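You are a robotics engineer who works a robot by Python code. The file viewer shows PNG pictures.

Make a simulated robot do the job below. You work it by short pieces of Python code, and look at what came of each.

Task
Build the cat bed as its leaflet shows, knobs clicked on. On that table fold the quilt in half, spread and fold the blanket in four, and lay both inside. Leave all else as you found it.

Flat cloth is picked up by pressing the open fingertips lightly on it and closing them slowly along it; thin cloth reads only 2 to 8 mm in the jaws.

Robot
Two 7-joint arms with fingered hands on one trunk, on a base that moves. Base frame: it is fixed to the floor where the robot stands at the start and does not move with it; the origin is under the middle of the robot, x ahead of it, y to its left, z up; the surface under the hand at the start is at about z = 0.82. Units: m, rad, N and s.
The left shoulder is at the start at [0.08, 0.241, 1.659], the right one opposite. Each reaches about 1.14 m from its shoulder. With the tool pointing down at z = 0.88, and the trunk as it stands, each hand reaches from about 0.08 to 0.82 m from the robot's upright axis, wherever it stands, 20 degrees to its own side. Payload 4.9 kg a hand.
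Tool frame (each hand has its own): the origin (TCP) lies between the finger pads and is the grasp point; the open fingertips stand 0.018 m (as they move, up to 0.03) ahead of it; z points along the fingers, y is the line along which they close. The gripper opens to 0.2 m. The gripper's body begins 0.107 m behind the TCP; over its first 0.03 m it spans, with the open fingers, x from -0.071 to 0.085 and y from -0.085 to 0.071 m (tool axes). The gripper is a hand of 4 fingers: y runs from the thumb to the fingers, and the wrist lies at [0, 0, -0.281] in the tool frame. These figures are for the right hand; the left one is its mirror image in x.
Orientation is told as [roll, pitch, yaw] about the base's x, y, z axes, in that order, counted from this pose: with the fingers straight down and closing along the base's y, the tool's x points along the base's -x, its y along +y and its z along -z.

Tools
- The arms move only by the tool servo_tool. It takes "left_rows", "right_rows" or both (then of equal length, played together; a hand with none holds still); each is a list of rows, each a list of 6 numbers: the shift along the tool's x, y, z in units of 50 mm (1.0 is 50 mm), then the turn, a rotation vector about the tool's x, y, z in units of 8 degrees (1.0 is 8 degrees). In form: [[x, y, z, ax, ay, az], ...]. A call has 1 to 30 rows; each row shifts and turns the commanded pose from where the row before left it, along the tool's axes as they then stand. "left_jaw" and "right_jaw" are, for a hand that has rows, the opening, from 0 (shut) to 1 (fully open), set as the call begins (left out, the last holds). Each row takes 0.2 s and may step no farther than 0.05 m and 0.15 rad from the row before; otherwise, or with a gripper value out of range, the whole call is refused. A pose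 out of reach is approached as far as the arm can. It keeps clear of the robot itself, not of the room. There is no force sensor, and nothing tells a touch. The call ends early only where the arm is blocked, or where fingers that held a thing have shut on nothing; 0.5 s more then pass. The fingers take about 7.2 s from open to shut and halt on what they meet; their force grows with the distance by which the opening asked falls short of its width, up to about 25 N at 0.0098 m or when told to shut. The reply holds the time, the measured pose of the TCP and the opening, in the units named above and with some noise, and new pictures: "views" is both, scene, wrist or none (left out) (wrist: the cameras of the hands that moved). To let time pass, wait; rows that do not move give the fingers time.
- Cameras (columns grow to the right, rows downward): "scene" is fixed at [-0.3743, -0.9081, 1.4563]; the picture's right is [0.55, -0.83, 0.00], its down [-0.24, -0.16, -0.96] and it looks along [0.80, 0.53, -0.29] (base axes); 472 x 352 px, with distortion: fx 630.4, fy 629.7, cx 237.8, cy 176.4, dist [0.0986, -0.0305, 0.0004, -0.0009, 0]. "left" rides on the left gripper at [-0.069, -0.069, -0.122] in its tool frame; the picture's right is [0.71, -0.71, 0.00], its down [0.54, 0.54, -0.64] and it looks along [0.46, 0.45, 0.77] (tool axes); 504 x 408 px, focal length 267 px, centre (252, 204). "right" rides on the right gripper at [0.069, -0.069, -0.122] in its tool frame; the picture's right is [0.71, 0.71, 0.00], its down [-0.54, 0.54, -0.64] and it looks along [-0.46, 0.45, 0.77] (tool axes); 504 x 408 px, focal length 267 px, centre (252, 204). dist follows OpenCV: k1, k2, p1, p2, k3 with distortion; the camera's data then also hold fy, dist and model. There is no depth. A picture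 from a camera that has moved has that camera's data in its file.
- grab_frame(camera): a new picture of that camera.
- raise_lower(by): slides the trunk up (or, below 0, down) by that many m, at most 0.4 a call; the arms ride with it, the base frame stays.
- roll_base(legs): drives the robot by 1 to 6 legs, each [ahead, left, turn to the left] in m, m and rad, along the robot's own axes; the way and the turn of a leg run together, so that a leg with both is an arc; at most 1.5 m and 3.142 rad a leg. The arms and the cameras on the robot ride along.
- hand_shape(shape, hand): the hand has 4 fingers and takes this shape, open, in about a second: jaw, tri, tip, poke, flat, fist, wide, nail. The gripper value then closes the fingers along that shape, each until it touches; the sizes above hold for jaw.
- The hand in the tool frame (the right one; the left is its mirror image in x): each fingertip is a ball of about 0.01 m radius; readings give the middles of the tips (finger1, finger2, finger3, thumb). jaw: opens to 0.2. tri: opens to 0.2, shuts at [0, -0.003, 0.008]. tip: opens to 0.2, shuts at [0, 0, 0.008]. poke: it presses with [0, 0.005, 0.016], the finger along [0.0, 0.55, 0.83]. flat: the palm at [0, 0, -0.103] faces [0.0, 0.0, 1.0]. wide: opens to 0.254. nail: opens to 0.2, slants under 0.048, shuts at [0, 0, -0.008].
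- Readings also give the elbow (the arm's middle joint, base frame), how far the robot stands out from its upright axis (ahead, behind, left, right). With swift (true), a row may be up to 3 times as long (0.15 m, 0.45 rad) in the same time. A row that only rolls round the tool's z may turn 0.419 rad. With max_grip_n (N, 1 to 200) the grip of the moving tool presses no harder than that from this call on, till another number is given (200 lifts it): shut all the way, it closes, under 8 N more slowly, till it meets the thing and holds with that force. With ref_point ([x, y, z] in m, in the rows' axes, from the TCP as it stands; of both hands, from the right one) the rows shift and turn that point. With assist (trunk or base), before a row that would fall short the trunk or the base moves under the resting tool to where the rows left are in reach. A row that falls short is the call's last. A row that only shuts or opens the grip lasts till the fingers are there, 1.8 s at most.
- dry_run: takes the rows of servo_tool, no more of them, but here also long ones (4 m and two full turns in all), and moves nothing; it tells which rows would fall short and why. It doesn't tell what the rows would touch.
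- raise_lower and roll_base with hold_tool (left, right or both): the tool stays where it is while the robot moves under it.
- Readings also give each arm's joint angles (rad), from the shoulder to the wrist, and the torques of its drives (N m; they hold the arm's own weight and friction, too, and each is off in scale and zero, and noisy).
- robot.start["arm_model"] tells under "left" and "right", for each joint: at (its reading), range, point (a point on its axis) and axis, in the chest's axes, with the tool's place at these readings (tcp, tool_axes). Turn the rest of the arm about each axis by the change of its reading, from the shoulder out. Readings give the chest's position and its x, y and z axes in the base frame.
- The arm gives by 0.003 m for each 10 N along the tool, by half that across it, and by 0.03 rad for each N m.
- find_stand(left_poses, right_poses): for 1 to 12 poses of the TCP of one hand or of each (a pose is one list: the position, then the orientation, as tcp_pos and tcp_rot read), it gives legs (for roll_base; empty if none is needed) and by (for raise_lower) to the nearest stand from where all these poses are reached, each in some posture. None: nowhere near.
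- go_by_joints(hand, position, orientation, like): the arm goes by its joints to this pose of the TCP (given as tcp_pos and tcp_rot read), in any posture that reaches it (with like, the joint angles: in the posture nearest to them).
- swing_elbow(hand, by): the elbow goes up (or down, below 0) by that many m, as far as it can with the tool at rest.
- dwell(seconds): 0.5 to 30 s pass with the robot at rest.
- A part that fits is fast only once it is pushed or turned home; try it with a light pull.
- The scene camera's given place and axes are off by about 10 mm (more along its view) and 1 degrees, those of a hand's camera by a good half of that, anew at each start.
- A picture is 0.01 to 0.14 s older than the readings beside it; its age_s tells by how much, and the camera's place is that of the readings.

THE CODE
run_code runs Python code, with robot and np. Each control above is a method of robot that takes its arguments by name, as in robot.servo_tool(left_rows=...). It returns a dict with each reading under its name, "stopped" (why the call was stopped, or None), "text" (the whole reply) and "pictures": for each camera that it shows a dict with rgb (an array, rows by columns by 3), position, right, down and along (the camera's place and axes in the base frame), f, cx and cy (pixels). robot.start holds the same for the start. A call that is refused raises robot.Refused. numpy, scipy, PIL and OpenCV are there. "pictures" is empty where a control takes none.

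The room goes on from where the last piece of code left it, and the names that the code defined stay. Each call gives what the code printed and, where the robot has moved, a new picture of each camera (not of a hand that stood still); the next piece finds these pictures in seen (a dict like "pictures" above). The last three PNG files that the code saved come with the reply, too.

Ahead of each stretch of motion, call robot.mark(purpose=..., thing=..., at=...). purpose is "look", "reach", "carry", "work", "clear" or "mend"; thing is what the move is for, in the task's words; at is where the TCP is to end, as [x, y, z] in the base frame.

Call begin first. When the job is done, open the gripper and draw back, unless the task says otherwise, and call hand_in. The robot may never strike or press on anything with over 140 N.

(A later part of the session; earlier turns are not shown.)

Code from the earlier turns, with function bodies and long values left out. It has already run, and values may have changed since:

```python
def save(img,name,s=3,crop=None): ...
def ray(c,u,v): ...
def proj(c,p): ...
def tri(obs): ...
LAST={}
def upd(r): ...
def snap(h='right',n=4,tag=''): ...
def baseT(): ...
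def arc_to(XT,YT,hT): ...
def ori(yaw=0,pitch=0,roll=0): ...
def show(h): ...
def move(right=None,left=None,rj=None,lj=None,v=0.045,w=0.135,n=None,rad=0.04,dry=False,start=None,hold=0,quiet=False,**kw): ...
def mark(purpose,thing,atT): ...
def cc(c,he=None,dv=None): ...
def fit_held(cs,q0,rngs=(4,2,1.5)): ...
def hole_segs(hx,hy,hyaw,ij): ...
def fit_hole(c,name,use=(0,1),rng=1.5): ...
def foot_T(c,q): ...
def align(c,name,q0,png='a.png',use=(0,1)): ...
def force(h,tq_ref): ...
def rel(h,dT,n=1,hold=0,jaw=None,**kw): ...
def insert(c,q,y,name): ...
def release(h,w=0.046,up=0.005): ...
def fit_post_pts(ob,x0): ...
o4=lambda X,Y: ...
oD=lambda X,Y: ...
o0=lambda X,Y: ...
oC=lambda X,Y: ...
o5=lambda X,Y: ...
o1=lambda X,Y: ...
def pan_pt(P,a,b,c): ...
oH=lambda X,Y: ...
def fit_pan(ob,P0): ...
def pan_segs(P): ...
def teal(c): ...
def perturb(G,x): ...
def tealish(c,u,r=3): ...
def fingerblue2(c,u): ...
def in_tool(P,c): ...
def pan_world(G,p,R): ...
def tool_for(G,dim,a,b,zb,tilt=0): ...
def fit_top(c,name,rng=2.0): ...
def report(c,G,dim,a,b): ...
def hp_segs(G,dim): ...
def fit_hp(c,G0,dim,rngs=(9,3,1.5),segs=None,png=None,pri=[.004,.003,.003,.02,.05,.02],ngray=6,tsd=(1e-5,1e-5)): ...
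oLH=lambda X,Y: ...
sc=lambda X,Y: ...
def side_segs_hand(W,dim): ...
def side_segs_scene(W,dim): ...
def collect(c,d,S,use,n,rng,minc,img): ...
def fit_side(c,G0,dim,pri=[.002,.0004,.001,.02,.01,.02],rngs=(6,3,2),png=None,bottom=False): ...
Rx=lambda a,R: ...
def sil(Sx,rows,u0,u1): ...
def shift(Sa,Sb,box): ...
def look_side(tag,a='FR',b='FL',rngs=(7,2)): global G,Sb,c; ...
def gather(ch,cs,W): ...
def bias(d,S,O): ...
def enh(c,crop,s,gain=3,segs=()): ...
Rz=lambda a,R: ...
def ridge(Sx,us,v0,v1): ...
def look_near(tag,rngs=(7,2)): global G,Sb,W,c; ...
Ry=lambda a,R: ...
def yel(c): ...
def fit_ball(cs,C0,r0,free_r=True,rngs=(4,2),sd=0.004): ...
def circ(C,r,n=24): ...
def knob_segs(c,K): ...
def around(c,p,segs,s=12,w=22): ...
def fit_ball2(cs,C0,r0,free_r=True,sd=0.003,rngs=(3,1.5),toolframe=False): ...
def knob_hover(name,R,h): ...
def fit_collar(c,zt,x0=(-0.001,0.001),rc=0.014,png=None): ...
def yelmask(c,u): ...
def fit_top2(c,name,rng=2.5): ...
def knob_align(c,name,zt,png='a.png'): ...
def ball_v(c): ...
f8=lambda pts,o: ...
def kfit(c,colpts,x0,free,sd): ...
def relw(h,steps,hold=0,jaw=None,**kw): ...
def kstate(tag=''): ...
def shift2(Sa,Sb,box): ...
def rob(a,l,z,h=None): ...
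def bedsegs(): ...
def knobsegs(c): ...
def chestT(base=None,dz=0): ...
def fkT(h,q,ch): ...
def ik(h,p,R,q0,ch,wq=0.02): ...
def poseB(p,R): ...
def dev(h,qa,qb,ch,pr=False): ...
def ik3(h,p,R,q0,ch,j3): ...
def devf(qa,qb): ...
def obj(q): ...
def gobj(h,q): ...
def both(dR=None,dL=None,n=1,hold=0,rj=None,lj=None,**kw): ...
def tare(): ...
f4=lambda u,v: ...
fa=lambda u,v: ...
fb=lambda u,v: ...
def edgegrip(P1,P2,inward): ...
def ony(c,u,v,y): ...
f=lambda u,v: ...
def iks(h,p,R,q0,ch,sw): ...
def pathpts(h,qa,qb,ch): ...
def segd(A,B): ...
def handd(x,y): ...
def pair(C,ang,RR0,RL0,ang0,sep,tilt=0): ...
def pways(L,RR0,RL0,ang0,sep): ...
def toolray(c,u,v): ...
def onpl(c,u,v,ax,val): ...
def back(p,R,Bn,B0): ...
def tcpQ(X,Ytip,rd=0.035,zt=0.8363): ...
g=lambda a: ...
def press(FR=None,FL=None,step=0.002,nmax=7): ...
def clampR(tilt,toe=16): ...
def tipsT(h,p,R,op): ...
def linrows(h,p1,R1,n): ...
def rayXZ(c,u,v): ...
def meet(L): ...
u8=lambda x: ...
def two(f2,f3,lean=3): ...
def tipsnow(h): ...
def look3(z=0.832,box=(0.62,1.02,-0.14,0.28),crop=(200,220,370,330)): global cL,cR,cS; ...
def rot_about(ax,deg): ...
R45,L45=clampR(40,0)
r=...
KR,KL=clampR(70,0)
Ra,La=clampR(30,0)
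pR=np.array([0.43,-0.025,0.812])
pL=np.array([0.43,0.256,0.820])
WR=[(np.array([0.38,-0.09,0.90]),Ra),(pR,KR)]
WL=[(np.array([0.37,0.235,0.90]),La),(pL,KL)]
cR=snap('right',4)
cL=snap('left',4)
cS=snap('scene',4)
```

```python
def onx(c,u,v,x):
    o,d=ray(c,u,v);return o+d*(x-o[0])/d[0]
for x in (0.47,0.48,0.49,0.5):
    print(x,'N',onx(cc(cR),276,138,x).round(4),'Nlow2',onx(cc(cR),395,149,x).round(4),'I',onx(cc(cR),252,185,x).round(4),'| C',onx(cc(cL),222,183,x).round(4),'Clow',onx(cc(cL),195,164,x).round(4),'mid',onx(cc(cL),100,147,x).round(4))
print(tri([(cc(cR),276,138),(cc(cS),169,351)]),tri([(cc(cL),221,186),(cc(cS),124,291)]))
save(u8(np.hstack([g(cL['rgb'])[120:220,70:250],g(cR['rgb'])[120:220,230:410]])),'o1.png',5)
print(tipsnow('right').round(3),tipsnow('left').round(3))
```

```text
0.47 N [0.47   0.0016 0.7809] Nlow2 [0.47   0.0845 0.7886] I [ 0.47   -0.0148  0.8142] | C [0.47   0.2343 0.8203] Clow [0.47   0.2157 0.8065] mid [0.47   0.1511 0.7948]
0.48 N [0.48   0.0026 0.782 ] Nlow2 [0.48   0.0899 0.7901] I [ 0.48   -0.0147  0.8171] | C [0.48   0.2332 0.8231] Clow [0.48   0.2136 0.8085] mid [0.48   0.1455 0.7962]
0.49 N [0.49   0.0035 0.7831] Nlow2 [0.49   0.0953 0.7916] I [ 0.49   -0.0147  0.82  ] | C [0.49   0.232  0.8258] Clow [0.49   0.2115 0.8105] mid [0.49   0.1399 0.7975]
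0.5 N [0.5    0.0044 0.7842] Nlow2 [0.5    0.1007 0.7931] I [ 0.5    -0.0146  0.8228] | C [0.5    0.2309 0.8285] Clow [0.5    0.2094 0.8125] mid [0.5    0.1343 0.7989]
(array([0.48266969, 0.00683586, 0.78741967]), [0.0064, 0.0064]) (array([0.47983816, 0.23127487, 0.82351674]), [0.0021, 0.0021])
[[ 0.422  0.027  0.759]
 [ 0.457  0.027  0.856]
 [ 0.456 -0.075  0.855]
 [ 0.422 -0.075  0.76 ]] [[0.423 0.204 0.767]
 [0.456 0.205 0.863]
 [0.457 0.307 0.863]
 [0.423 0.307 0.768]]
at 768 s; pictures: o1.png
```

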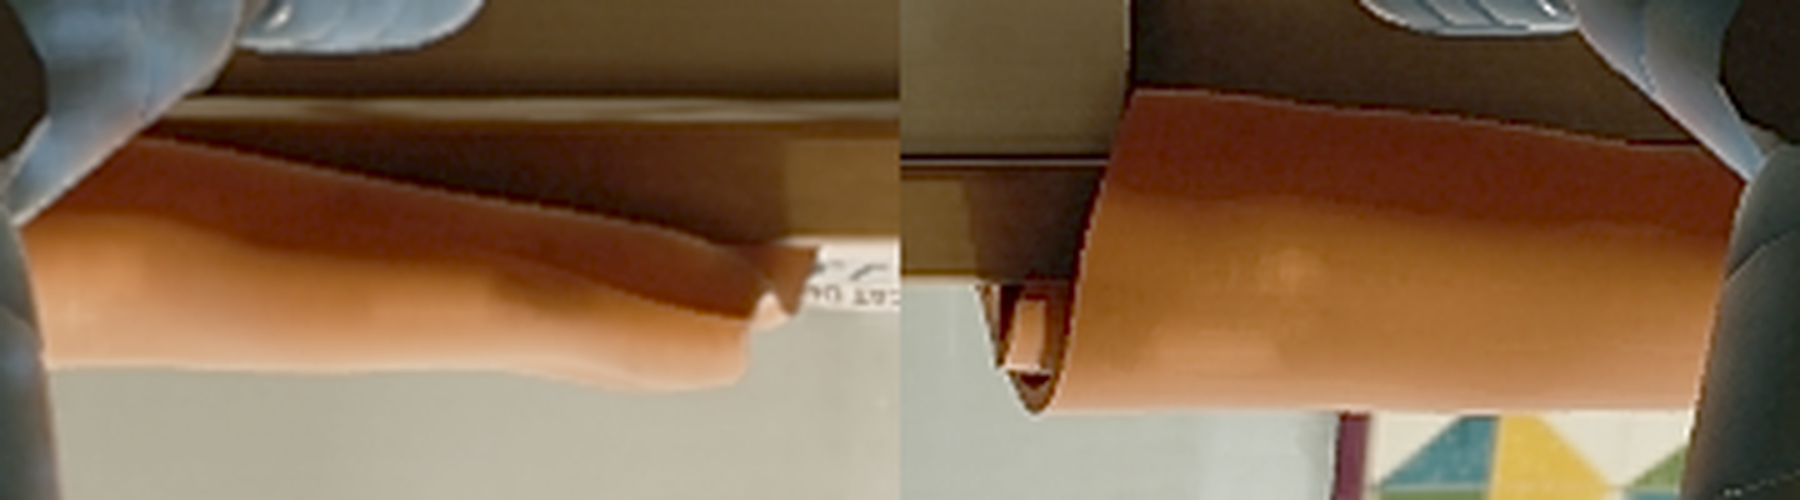

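```python
def tcp_for(h,K,op,tip):
    t=tipsT(h,np.zeros(3),K,op);k=int(np.argmax(-t[:,2]+(t[:,1] if h=='right' else -t[:,1])));return np.array(tip)-t[k]
yR,yL=0.025,0.207
tR=[(0.505,yR,0.760),(0.502,yR,0.786),(0.494,yR,0.803),(0.4915,yR,0.810)]
tL=[(0.502,yL,0.776),(0.500,yL,0.790),(0.494,yL,0.803),(0.4915,yL,0.810)]
WR=[(tcp_for('right',KR,0.124,t),KR) for t in tR];WL=[(tcp_for('left',KL,0.124,t),KL) for t in tL]
r=move(right=WR,left=WL,dry=True,v=0.012,rad=0.008)
if 'every row' in r['text']:
    mark('reach','blanket',WR[-1][0])
    move(right=WR,left=WL,v=0.012,rad=0.008)
    print(tipsnow('right').round(3),tipsnow('left').round(3))
    cR=snap('right',4);cL=snap('left',4);cS=snap('scene',4)
    save(u8(np.hstack([g(cL['rgb']),g(cR['rgb'])])),'o2.png',1.8)
    save(u8(g(cS['rgb'])),'o3.png',5,crop=(60,220,280,352))
```

```text
13 rows: every row is in reach
left fingertips at the last pose, as now bent (base frame): [[0.535, -0.005, 0.81], [0.566, -0.018, 0.906], [0.607, 0.076, 0.906], [0.576, 0.089, 0.81]]
right fingertips at the last pose, as now bent (base frame): [[0.461, -0.171, 0.81], [0.493, -0.184, 0.906], [0.453, -0.278, 0.906], [0.421, -0.265, 0.81]]
right T [ 0.501  -0.0254  0.8603] rpy [ 62.81 -41.69 -70.96] w 0.1244 q [1.182, 0.398, -2.15, 1.227, -1.227, -0.737, 1.189] elb [ 0.   -0.26  1.19]
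   rows 13 err mm [-0.4  0.5 -0.3] deg [-0.04 -0.05  0.19] t 770.9
left T [0.5022 0.259  0.8604] rpy [  62.6    41.92 -109.22] w 0.1244 q [0.712, 0.73, -2.367, 1.229, -0.803, -1.098, 1.482] elb [0.14 0.51 1.26]
   rows 13 err mm [ 0.8  1.  -0.2] deg [ 0.3   0.02 -0.23] t 770.9
[[ 0.491  0.025  0.809]
 [ 0.525  0.026  0.905]
 [ 0.525 -0.076  0.905]
 [ 0.491 -0.077  0.81 ]] [[0.493 0.208 0.809]
 [0.526 0.208 0.905]
 [0.527 0.309 0.906]
 [0.494 0.311 0.81 ]]
at 771 s; pictures: scene, right, left, o2.png, o3.png
```

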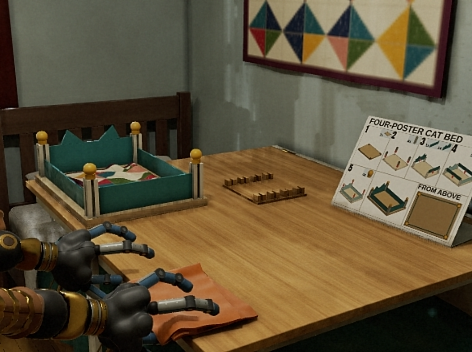

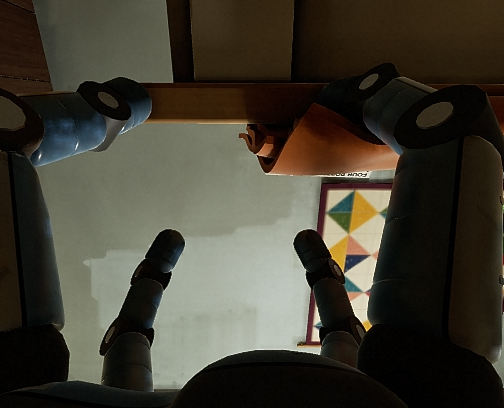

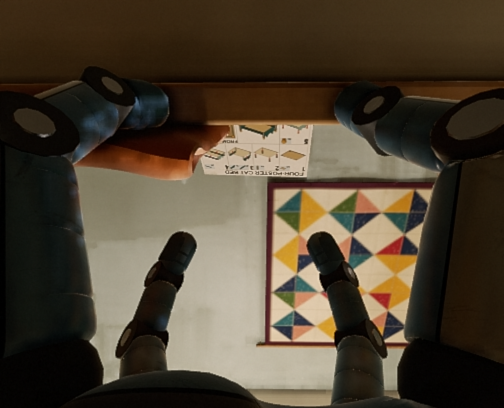

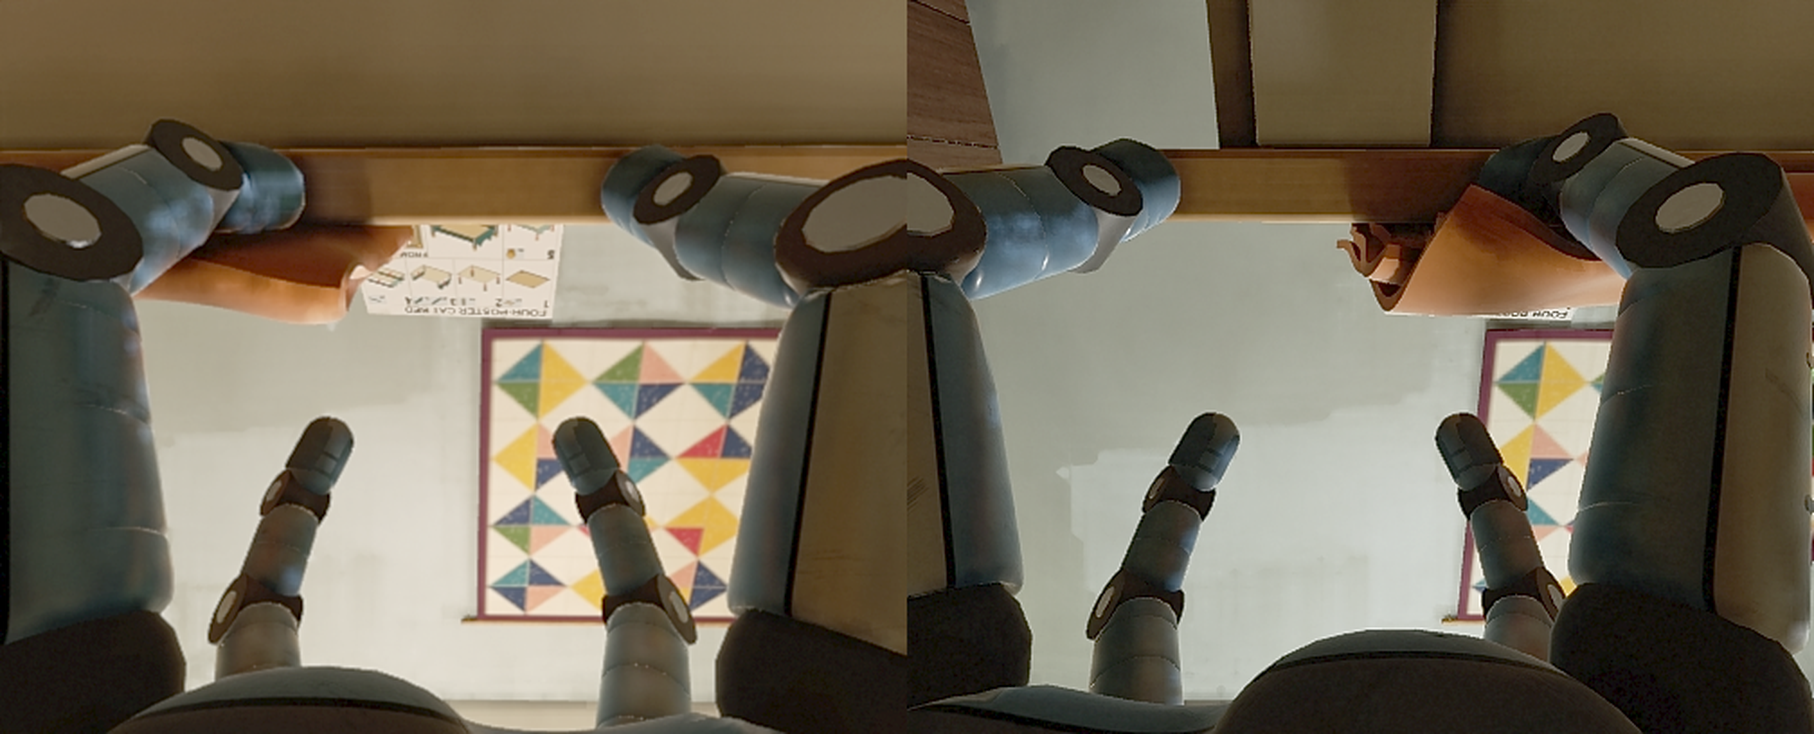

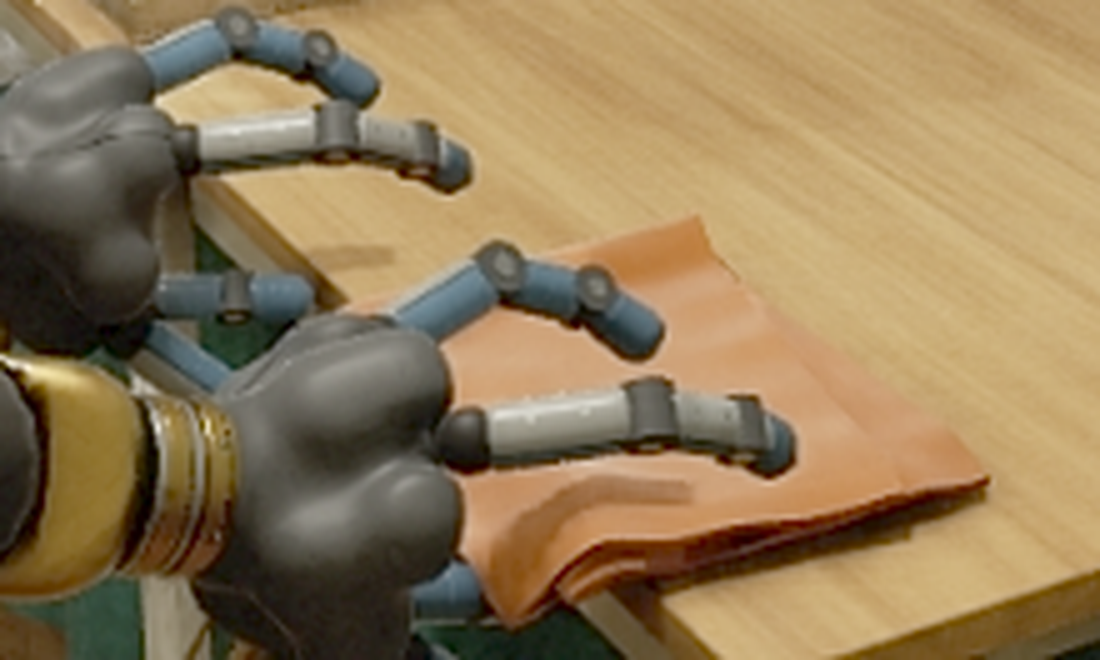

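```python
pRf=np.array([0.4890,yR-0.0135,0.8280]);pLf=np.array([0.4895,yL+0.0135,0.8285])
rr=linrows('right',pRf,KR,19)+[[0.]*6]*5;rl=linrows('left',pLf,KL,19)+[[0.]*6]*5
t=robot.dry_run(right_rows=rr,left_rows=rl)['text'];print(t)
if 'every row' in t:
    mark('reach','blanket',pRf)
    r=upd(robot.servo_tool(right_rows=rr,left_rows=rl,right_jaw=0.0,left_jaw=0.0));print(r['stopped'])
    show('right');show('left');print(np.array(LAST['right_fingertips']),np.array(LAST['left_fingertips']),tipsnow('right').round(3),tipsnow('left').round(3))
    cR=snap('right',4);cL=snap('left',4);cS=snap('scene',6)
    save(u8(np.hstack([g(cL['rgb']),g(cR['rgb'])])),'o2.png',1.8)
    save(u8(g(cS['rgb'])),'o3.png',5,crop=(60,220,280,352))
```

```text
every row is in reach
left fingertips at the last pose, as now bent (base frame): [[0.508, -0.036, 0.779], [0.539, -0.048, 0.875], [0.579, 0.045, 0.875], [0.548, 0.058, 0.779]]
right fingertips at the last pose, as now bent (base frame): [[0.465, -0.132, 0.777], [0.497, -0.145, 0.873], [0.457, -0.239, 0.873], [0.425, -0.225, 0.777]]
None
right T [0.4895 0.0121 0.829 ] rpy [ 63.16 -41.64 -71.24] w 0.0062 q [1.033, 0.302, -2.011, 1.077, -1.353, -0.745, 1.29] elb [ 0.01 -0.21  1.18]
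left T [0.4888 0.2192 0.8305] rpy [  63.55   41.55 -108.14] w 0.0012 q [0.602, 0.623, -2.281, 1.084, -0.85, -1.101, 1.524] elb [0.13 0.46 1.23]
[[ 0.012  -0.0012  0.0074]
 [-0.0003  0.0228  0.0088]
 [-0.0166  0.005   0.0074]
 [ 0.0002 -0.0063  0.0061]] [[-0.0119 -0.0015  0.0096]
 [ 0.0011  0.0212  0.0091]
 [ 0.0161  0.0028  0.0096]
 [-0.0009 -0.0082  0.0079]] [[0.493 0.02  0.818]
 [0.503 0.028 0.841]
 [0.502 0.004 0.841]
 [0.494 0.008 0.823]] [[0.495 0.212 0.818]
 [0.503 0.205 0.842]
 [0.502 0.229 0.84 ]
 [0.494 0.224 0.822]]
at 776 s; pictures: scene, right, left, o2.png, o3.png
```

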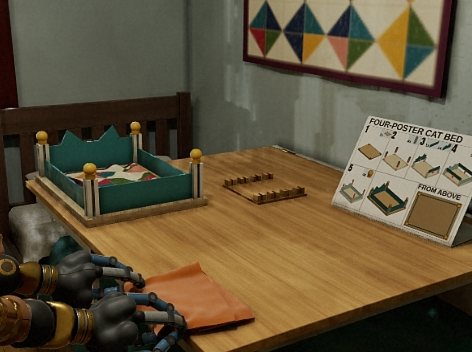

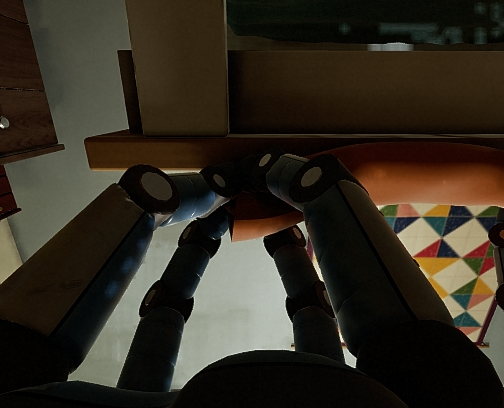

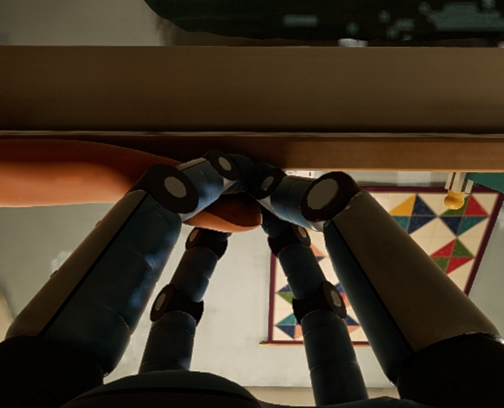

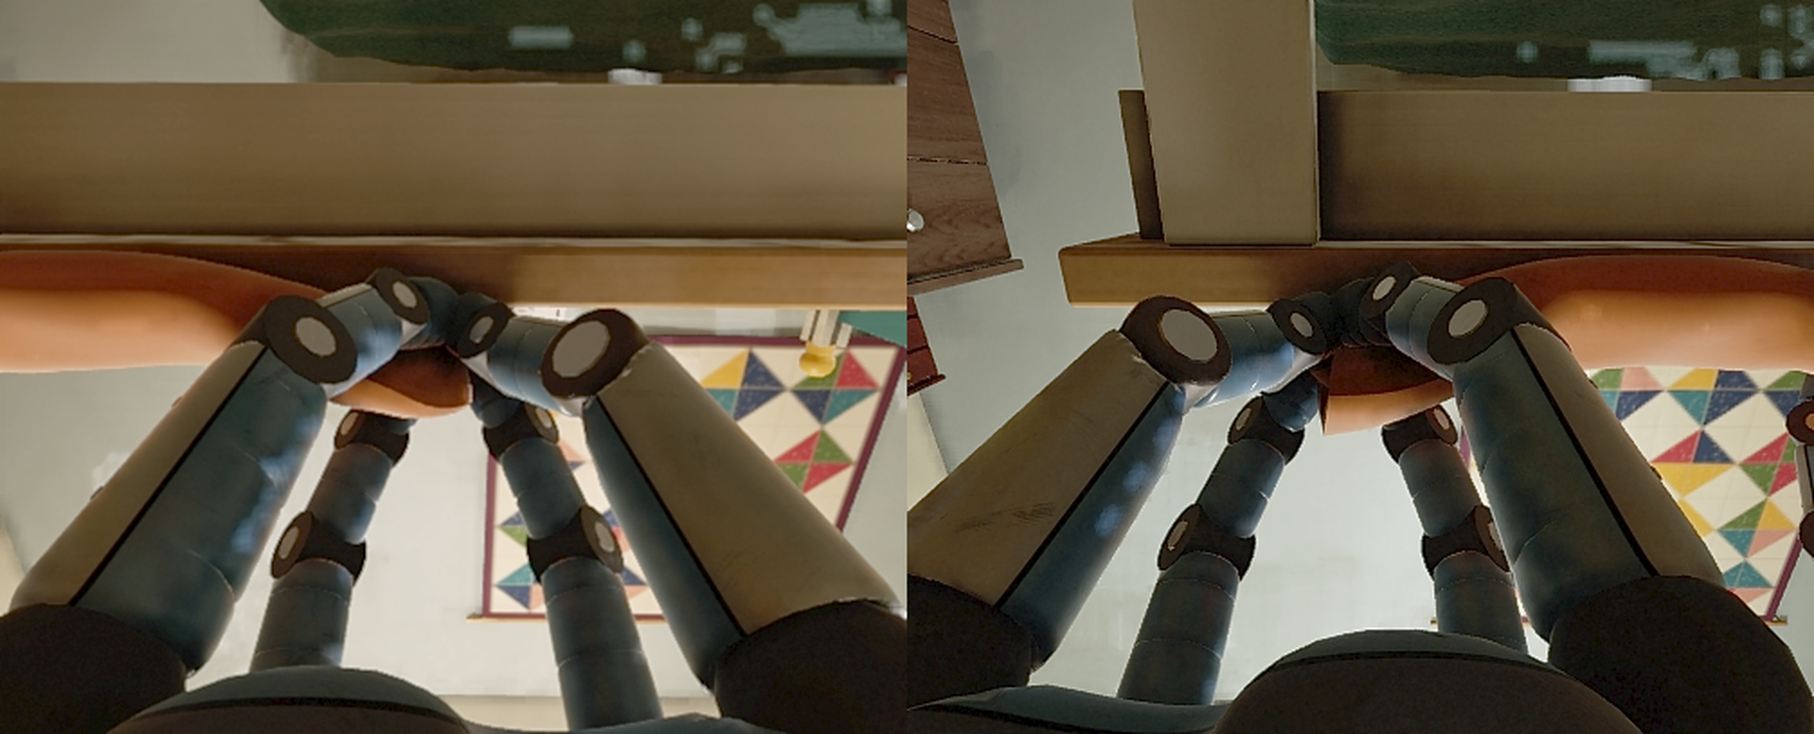

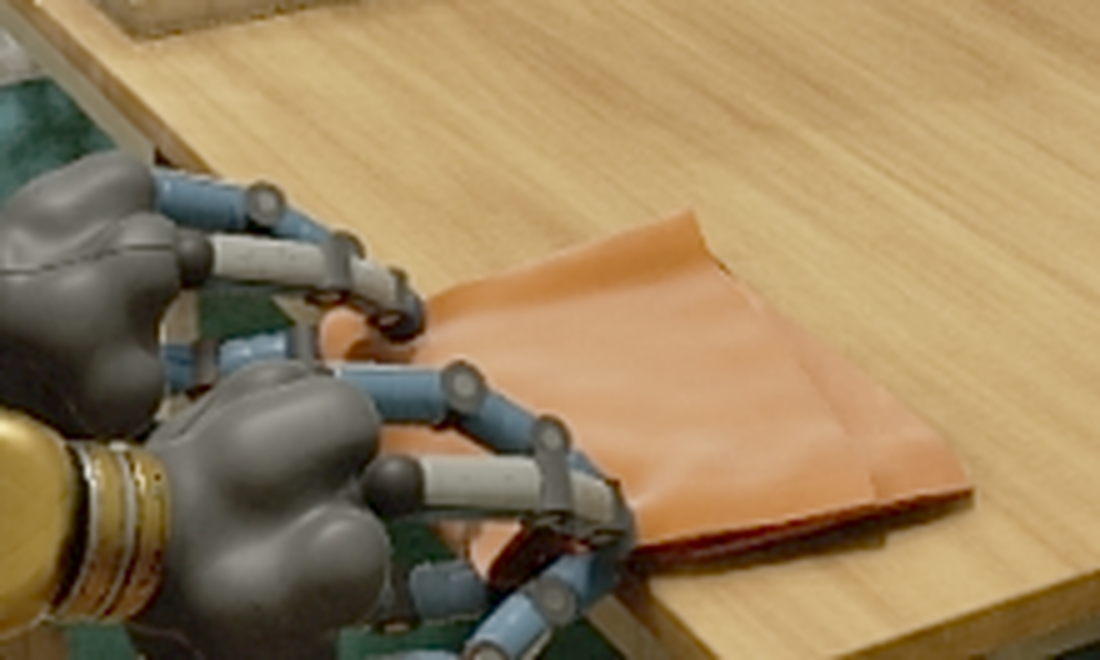

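```python
KR0,KL0=ori(-45,0,0),ori(225,0,0)
sep=0.208;yc=0.1157
L=[((0.497,yc,0.865),90,65),((0.52,yc,0.925),90,50),((0.555,yc,0.99),90,30),((0.575,yc,1.05),90,15),((0.57,yc,1.10),90,10)]
wR,wL=pways(L,KR0,KL0,90,sep)
r=move(right=wR,left=wL,dry=True,v=0.018,w=0.08)
if 'every row' in r['text']:
    mark('carry','blanket',wR[-1][0])
    move(right=wR,left=wL,v=0.018,w=0.08,hold=2)
    print(np.array(LAST['right_fingertips']),np.array(LAST['left_fingertips']))
    cR=snap('right',4);cL=snap('left',4);cS=snap('scene',6)
    save(u8(np.hstack([g(cL['rgb']),g(cR['rgb'])])),'o2.png',1.8)
    save(u8(g(cS['rgb'])),'o3.png',5,crop=(100,110,300,330))
```

```text
19 rows: every row is in reach
left fingertips at the last pose, as now bent (base frame): [[0.602, -0.027, 1.089], [0.622, -0.044, 1.093], [0.629, -0.021, 1.092], [0.61, -0.017, 1.09]]
right fingertips at the last pose, as now bent (base frame): [[0.525, -0.204, 1.09], [0.552, -0.206, 1.093], [0.54, -0.229, 1.094], [0.525, -0.217, 1.091]]
right T [0.5724 0.0122 1.0991] rpy [  7.08  -7.23 -45.31] w 0.0062 q [0.524, 0.85, -1.295, 1.504, 0.7, -1.62, 0.014] elb [ 0.23 -0.26  1.33]
   rows 21 err mm [ 2.4  0.5 -0.9] deg [-0.15 -0.11  0.13] t 780.2
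left T [0.5712 0.2192 1.0984] rpy [   7.01    7.19 -134.8 ] w 0.0012 q [0.532, 1.323, -1.854, 1.508, 1.178, -1.203, 0.304] elb [0.3  0.54 1.49]
   rows 21 err mm [ 1.2 -0.5 -1.6] deg [ 0.16 -0.03 -0.23] t 780.2
[[ 0.0117 -0.0018  0.0075]
 [ 0.0001  0.0211  0.0081]
 [-0.0158  0.004   0.0062]
 [-0.0004 -0.007   0.008 ]] [[-0.0117 -0.0028  0.0101]
 [ 0.0002  0.0191  0.0077]
 [ 0.0153  0.0009  0.0092]
 [-0.0005 -0.008   0.0089]]
at 781 s; pictures: scene, right, left, o2.png, o3.png
```

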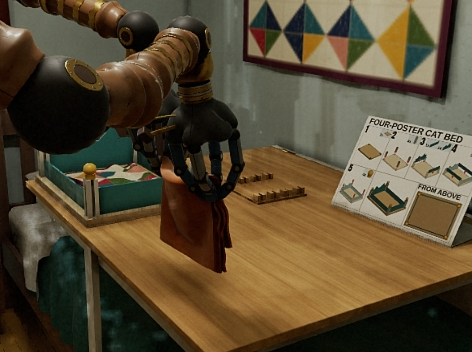

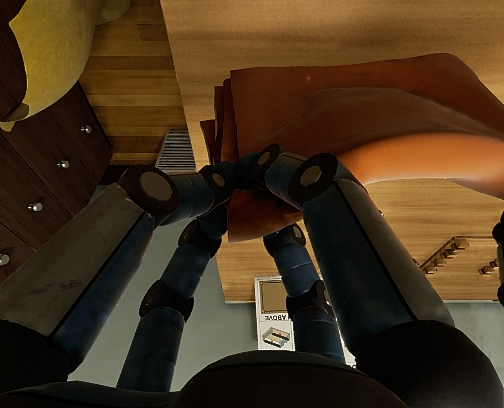

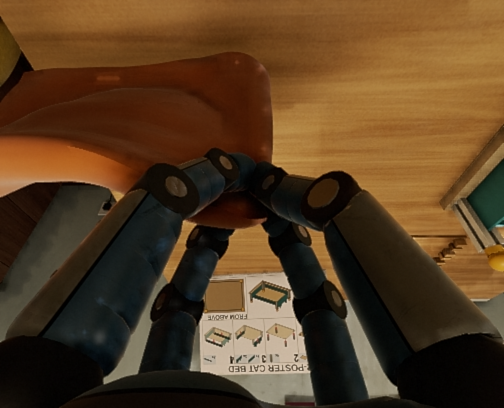

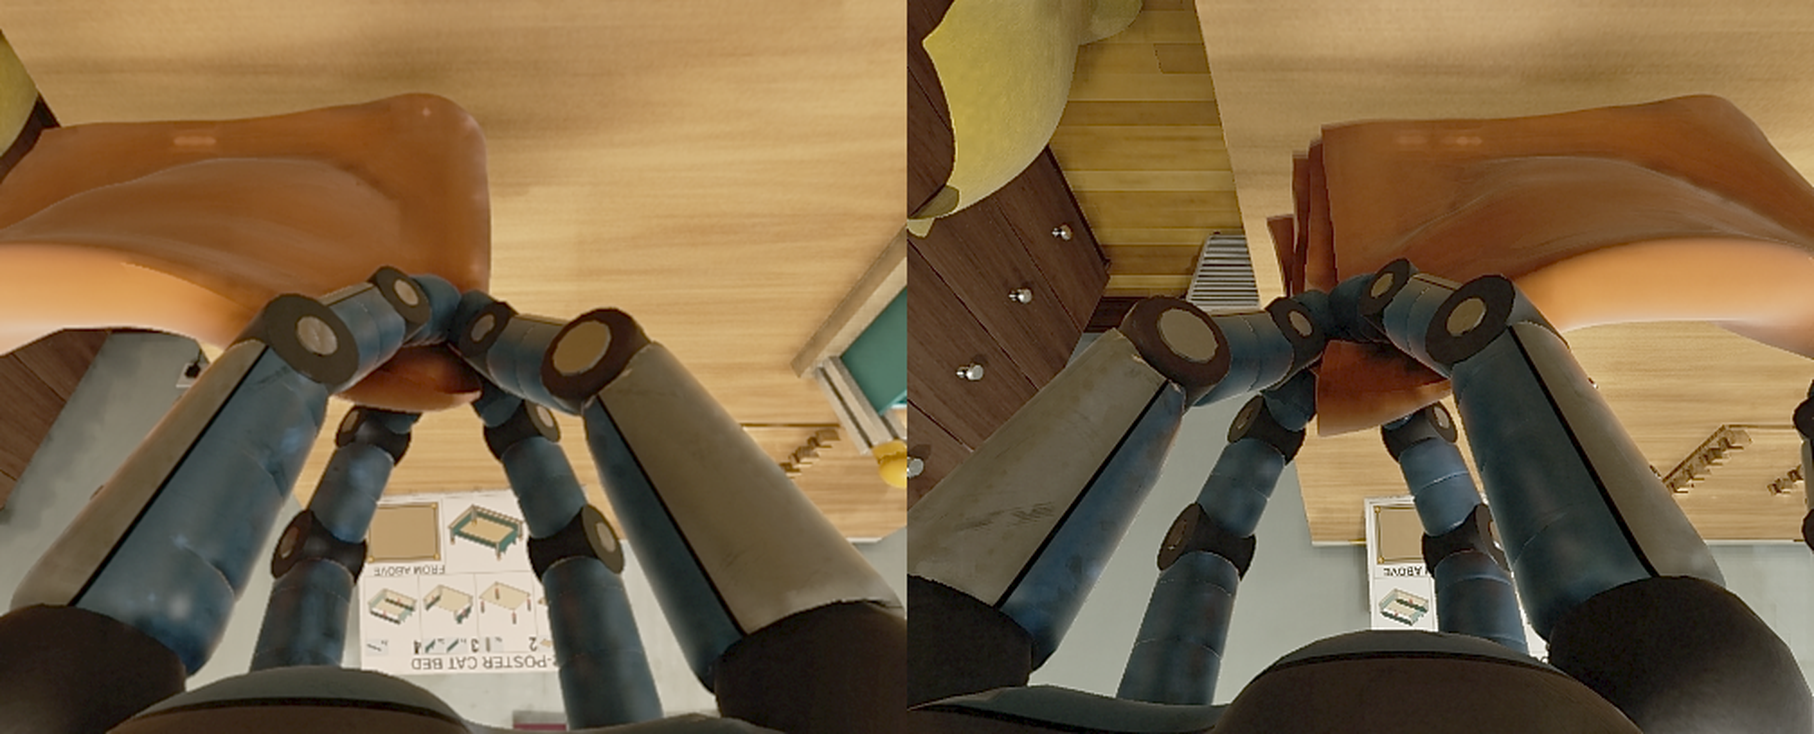

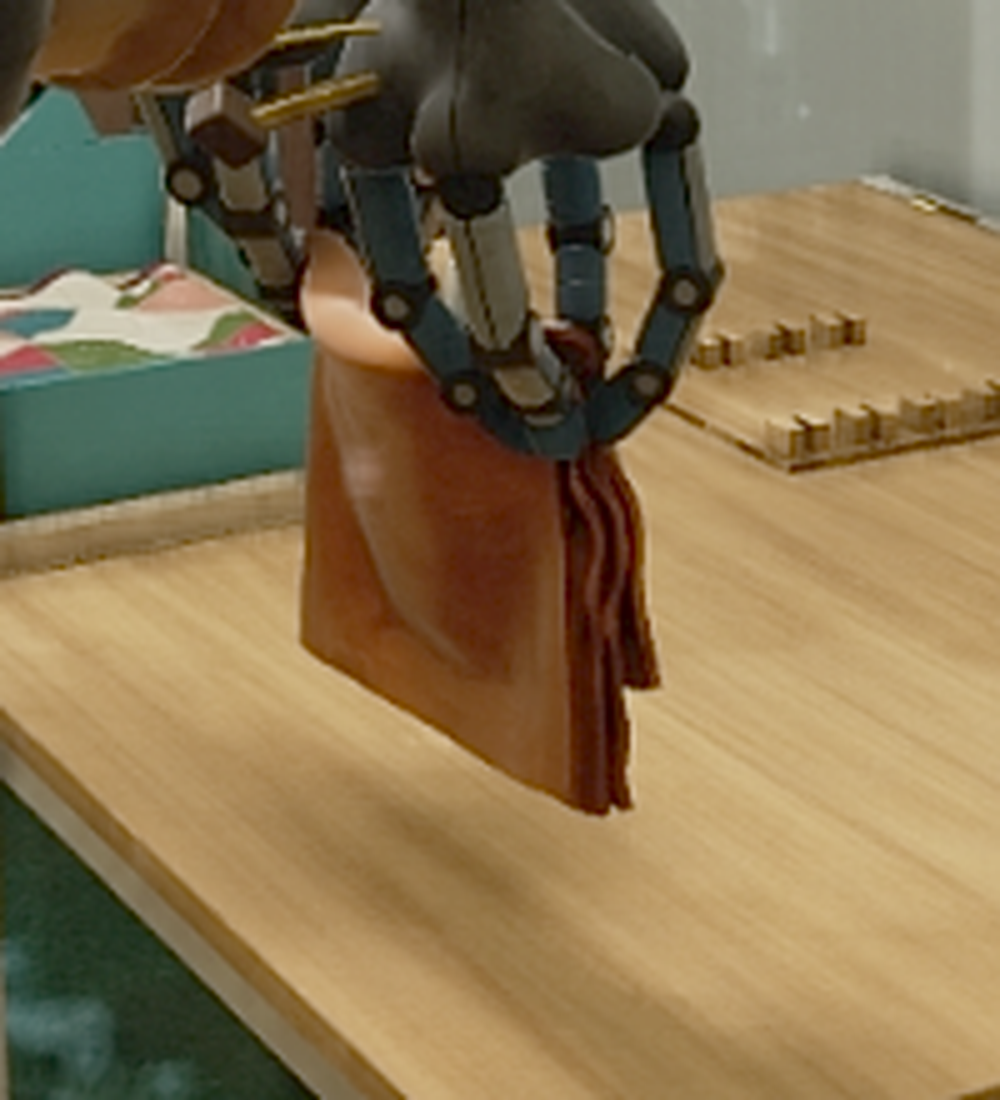

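```python
bx,by,bh=baseT()
L=[((0.54,yc,1.17),90,10),((0.49,by,1.235),90,12)]
wR,wL=pways(L,KR0,KL0,90,sep)
r=move(right=wR,left=wL,dry=True,v=0.02,w=0.08)
print({k:LAST[k] for k in LAST if 'stand' in k or 'out' in k})
if 'every row' in r['text']:
    mark('carry','blanket',[0.85,0.781,1.235])
    move(right=wR,left=wL,v=0.02,w=0.08)
    l1=arc_to(0.188,0.36,0);l2=[0.0,0.525,0.0];print(l1)
    r=upd(robot.roll_base(legs=[l1,l2]));print(r['stopped'],baseT());show('right');show('left')
    look3(0.853,(0.50,0.95,0.60,1.17),crop=(0,40,240,260))
```

```text
10 rows: every row is in reach
left fingertips at the last pose, as now bent (base frame): [[0.526, 0.001, 1.224], [0.544, -0.015, 1.231], [0.552, 0.007, 1.23], [0.535, 0.01, 1.226]]
right fingertips at the last pose, as now bent (base frame): [[0.447, -0.177, 1.226], [0.472, -0.179, 1.23], [0.462, -0.201, 1.232], [0.447, -0.19, 1.226]]
{'stands out': [0.79, 0.3, 0.51, 0.47], "right joints allow a turn about the tool's z of": [3.491, -3.316], "left joints allow a turn about the tool's z of": [3.316, -3.316], 'left hand out of reach, approached as far as the arm can': 'row 7 (row 7: the arm is stretched; short by 0.006 m and 0.0 rad)'}
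right T [0.4912 0.0063 1.2347] rpy [  8.52  -8.37 -46.04] w 0.0062 q [0.674, 1.054, -1.422, 1.916, 0.932, -1.778, 0.314] elb [ 0.25 -0.34  1.4 ]
   rows 10 err mm [ 1.2  0.3 -0.3] deg [ 0.04  0.08 -0.41] t 783.8
left T [0.4909 0.2141 1.2346] rpy [   8.51    8.23 -134.32] w 0.0012 q [0.654, 1.492, -1.766, 1.911, 1.239, -1.356, 0.525] elb [0.29 0.59 1.57]
   rows 10 err mm [ 0.9  0.1 -0.4] deg [-0.13  0.18  0.06] t 783.8
[0.3553654130614915, 0.24952541447287852, -0.0026617157146787696]
None (np.float64(0.1928266398316181), np.float64(0.8886438302105334), np.float64(-0.01938226182450282))
right T [0.8519 0.783  1.2334] rpy [  8.38  -8.25 -45.98] w 0.0062 q [0.691, 1.047, -1.429, 1.977, 0.925, -1.801, 0.346] elb [0.6  0.43 1.4 ]
left T [0.8518 0.9917 1.2342] rpy [   8.46    8.11 -134.3 ] w 0.0012 q [0.672, 1.501, -1.765, 1.972, 1.225, -1.368, 0.567] elb [0.65 1.38 1.57]
at 791 s; pictures: scene, right, left, o1.png, o2.png, o3.png
```

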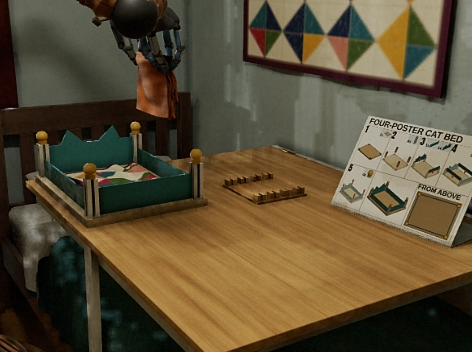

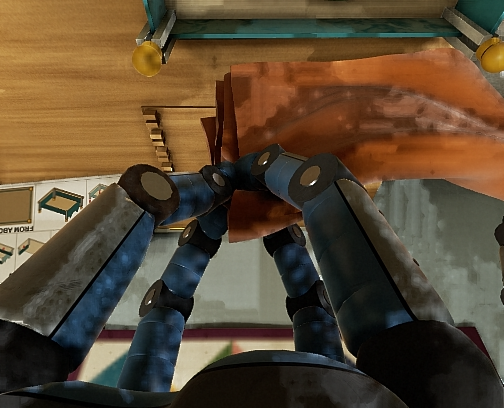

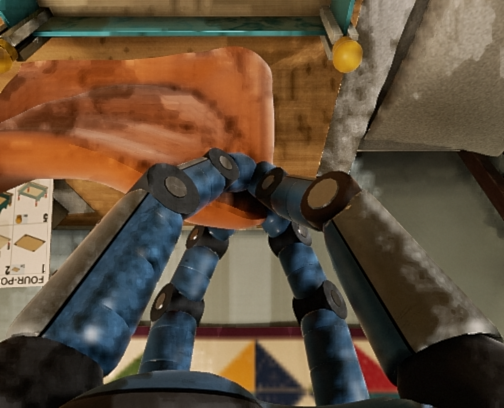

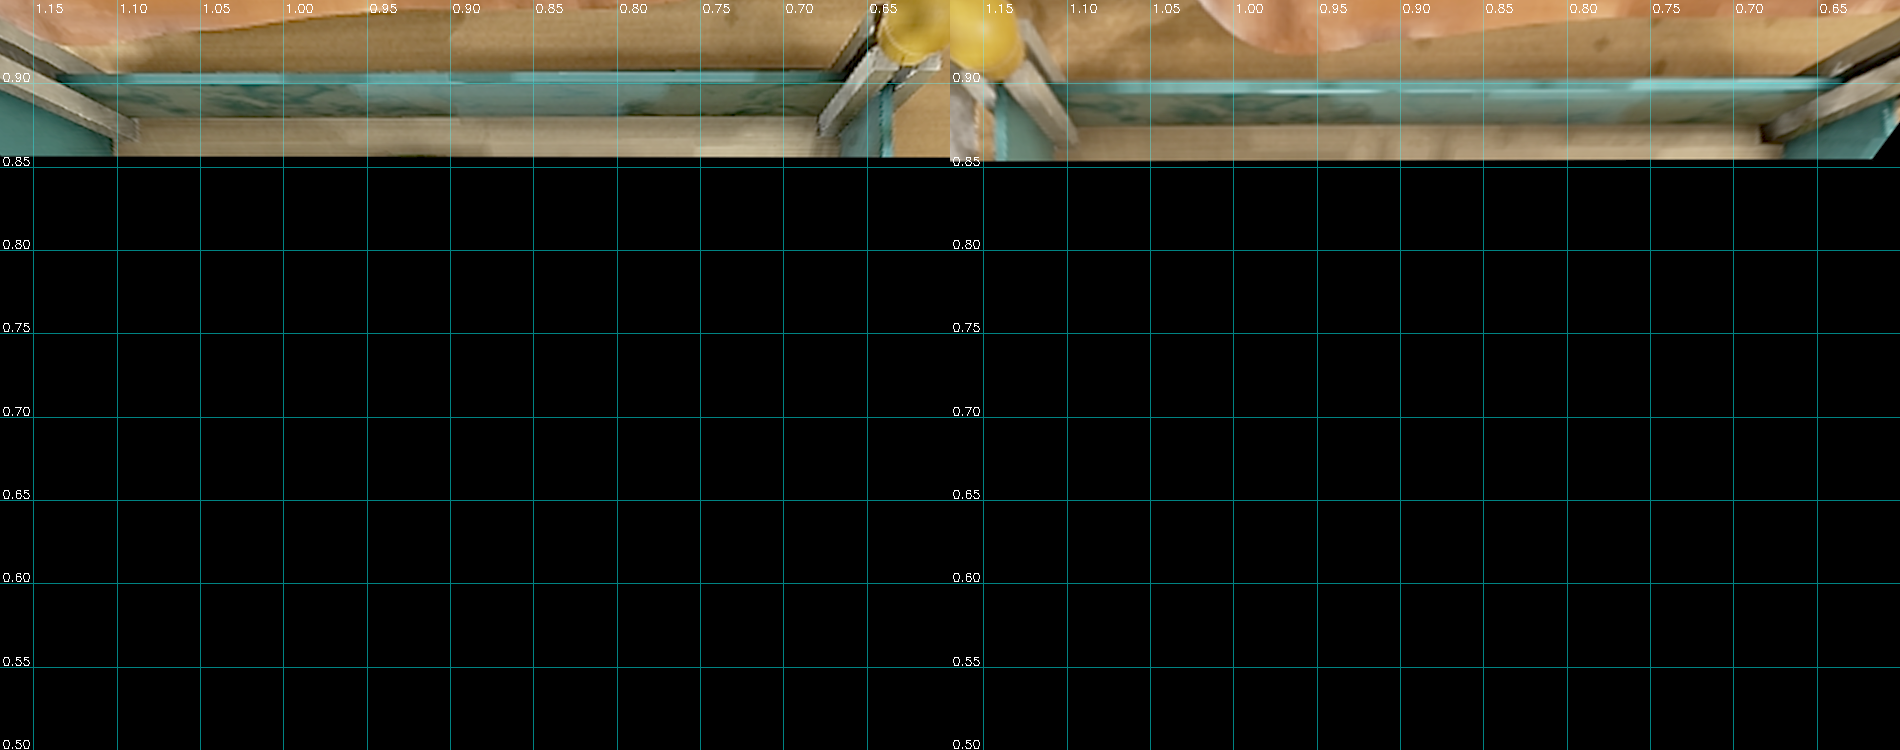

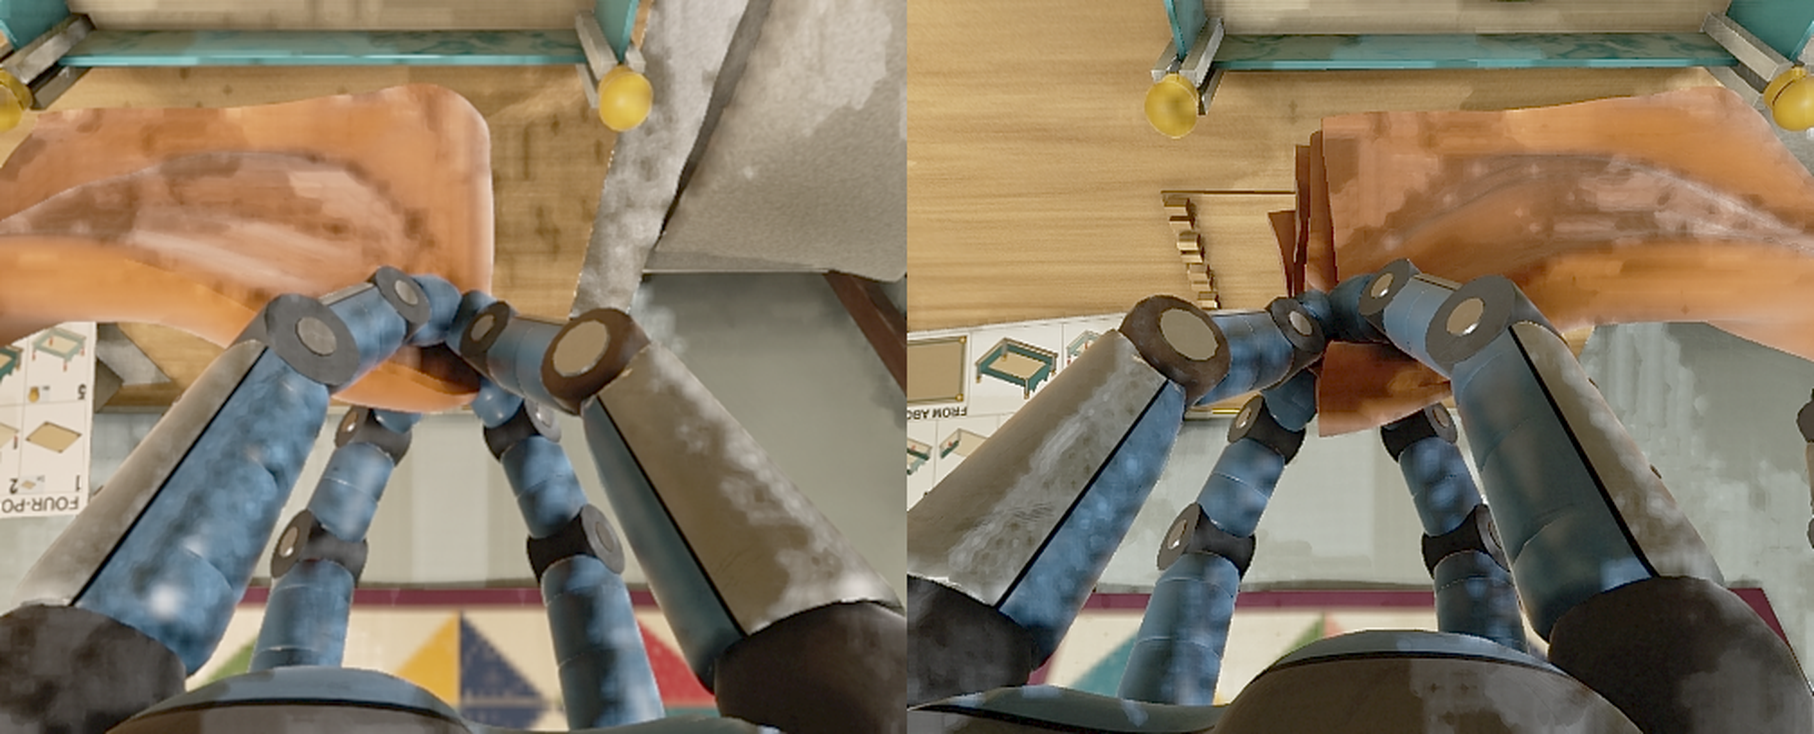

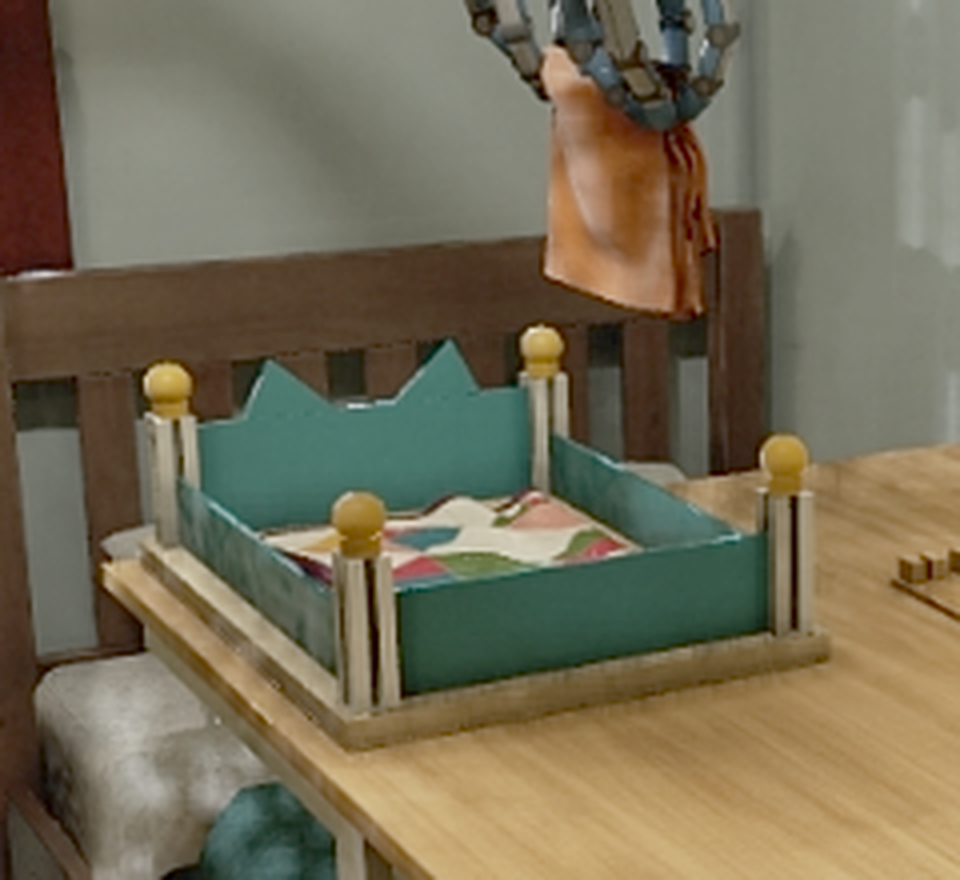

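```python
cS=snap('scene',8)
save(u8(g(cS['rgb'])),'o1.png',10,crop=(110,40,200,130))
print(ony(cc(cS),173.7,119.5,0.768).round(4),ony(cc(cS),136.3,108.8,1.0).round(4),ony(cc(cS),177,102.5,0.768).round(4),proj(cc(cS),np.array([tipsnow('right').mean(0),tipsnow('left').mean(0)])))
print(tri([(cc(cR),232,65),(cc(cS),168,119)]),tri([(cc(cR),445,50),(cc(cL),238,48)]),tri([(cc(cR),201,118),(cc(cS),178,102)]))
```

```text
[0.8701 0.768  1.0641] [0.8458 1.     1.0597] [0.8824 0.768  1.1159] [[165.86932682  65.70932101]
 [138.25218109  58.71863766]]
(array([0.85379852, 0.77529055, 1.06572759]), [0.0005, 0.0005]) (array([0.83982808, 0.97851711, 1.06242788]), [0.0014, 0.0014]) (array([0.87552523, 0.74791651, 1.12110654]), [0.0004, 0.0004])
at 791 s; pictures: o1.png
```

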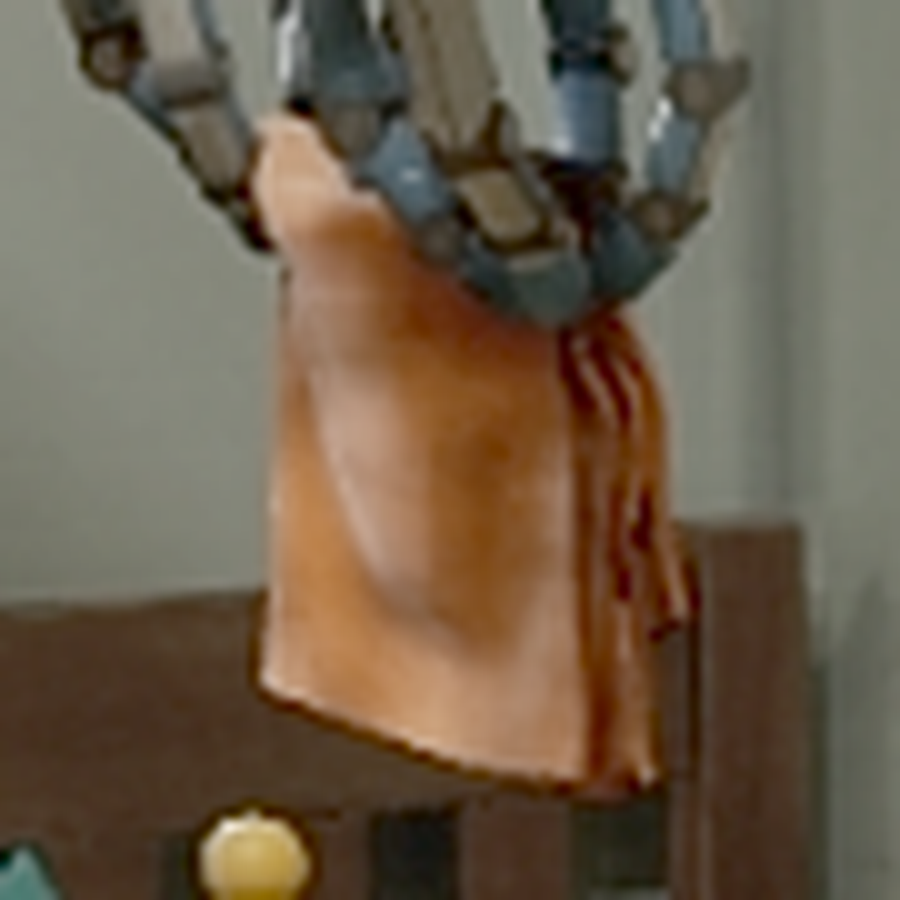

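```python
yc=0.878;X0=0.836
L=[((X0+0.004,yc,1.12),90,8),((X0,yc,1.035),90,6),((X0-0.012,yc,1.018),90,6),((X0-0.035,yc,1.008),90,8),((X0-0.052,yc,0.98),89.3,10)]
L2=[((X0-0.090,yc,0.944),88.5,18),((X0-0.130,yc,0.910),87.5,30),((X0-0.147,yc,0.898),87,38)]
wR,wL=pways(L+L2,KR0,KL0,90,sep)
print(wR[-1][0],wL[-1][0])
r=move(right=wR,left=wL,dry=True,v=0.015,w=0.08,rad=0.015)
if 'every row' in r['text']:
    mark('carry','blanket',wR[-1][0])
    move(right=wR[:5],left=wL[:5],v=0.015,w=0.08,rad=0.015)
    cR=snap('right',4);cL=snap('left',4);cS=snap('scene',6)
    save(u8(np.hstack([g(cL['rgb']),g(cR['rgb'])])),'o2.png',1.8)
    save(u8(g(cS['rgb'])),'o3.png',7,crop=(50,90,210,220))
```

```text
[0.68355706 0.77414253 0.898     ] [0.69444294 0.98185747 0.898     ]
30 rows: every row is in reach
left fingertips at the last pose, as now bent (base frame): [[1.019, 0.622, 0.886], [1.031, 0.608, 0.902], [1.041, 0.629, 0.9], [1.027, 0.631, 0.89]]
right fingertips at the last pose, as now bent (base frame): [[0.93, 0.448, 0.888], [0.951, 0.447, 0.902], [0.939, 0.427, 0.903], [0.928, 0.436, 0.89]]
right T [0.7795 0.7716 0.9814] rpy [  7.21  -7.02 -46.19] w 0.0062 q [0.901, 0.803, -1.866, 1.831, 0.602, -1.463, 0.298] elb [0.5  0.43 1.29]
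   rows 21 err mm [-3.2 -2.4  1.4] deg [ 0.1  -0.05 -0.04] t 796.3
left T [0.7834 0.9806 0.9824] rpy [   7.01    7.06 -135.03] w 0.0012 q [0.637, 1.187, -2.094, 1.801, 0.852, -1.166, 0.648] elb [0.62 1.34 1.43]
   rows 21 err mm [-1.9 -1.4  2.4] deg [0.07 0.06 0.24] t 796.3
at 796 s; pictures: scene, right, left, o2.png, o3.png
```

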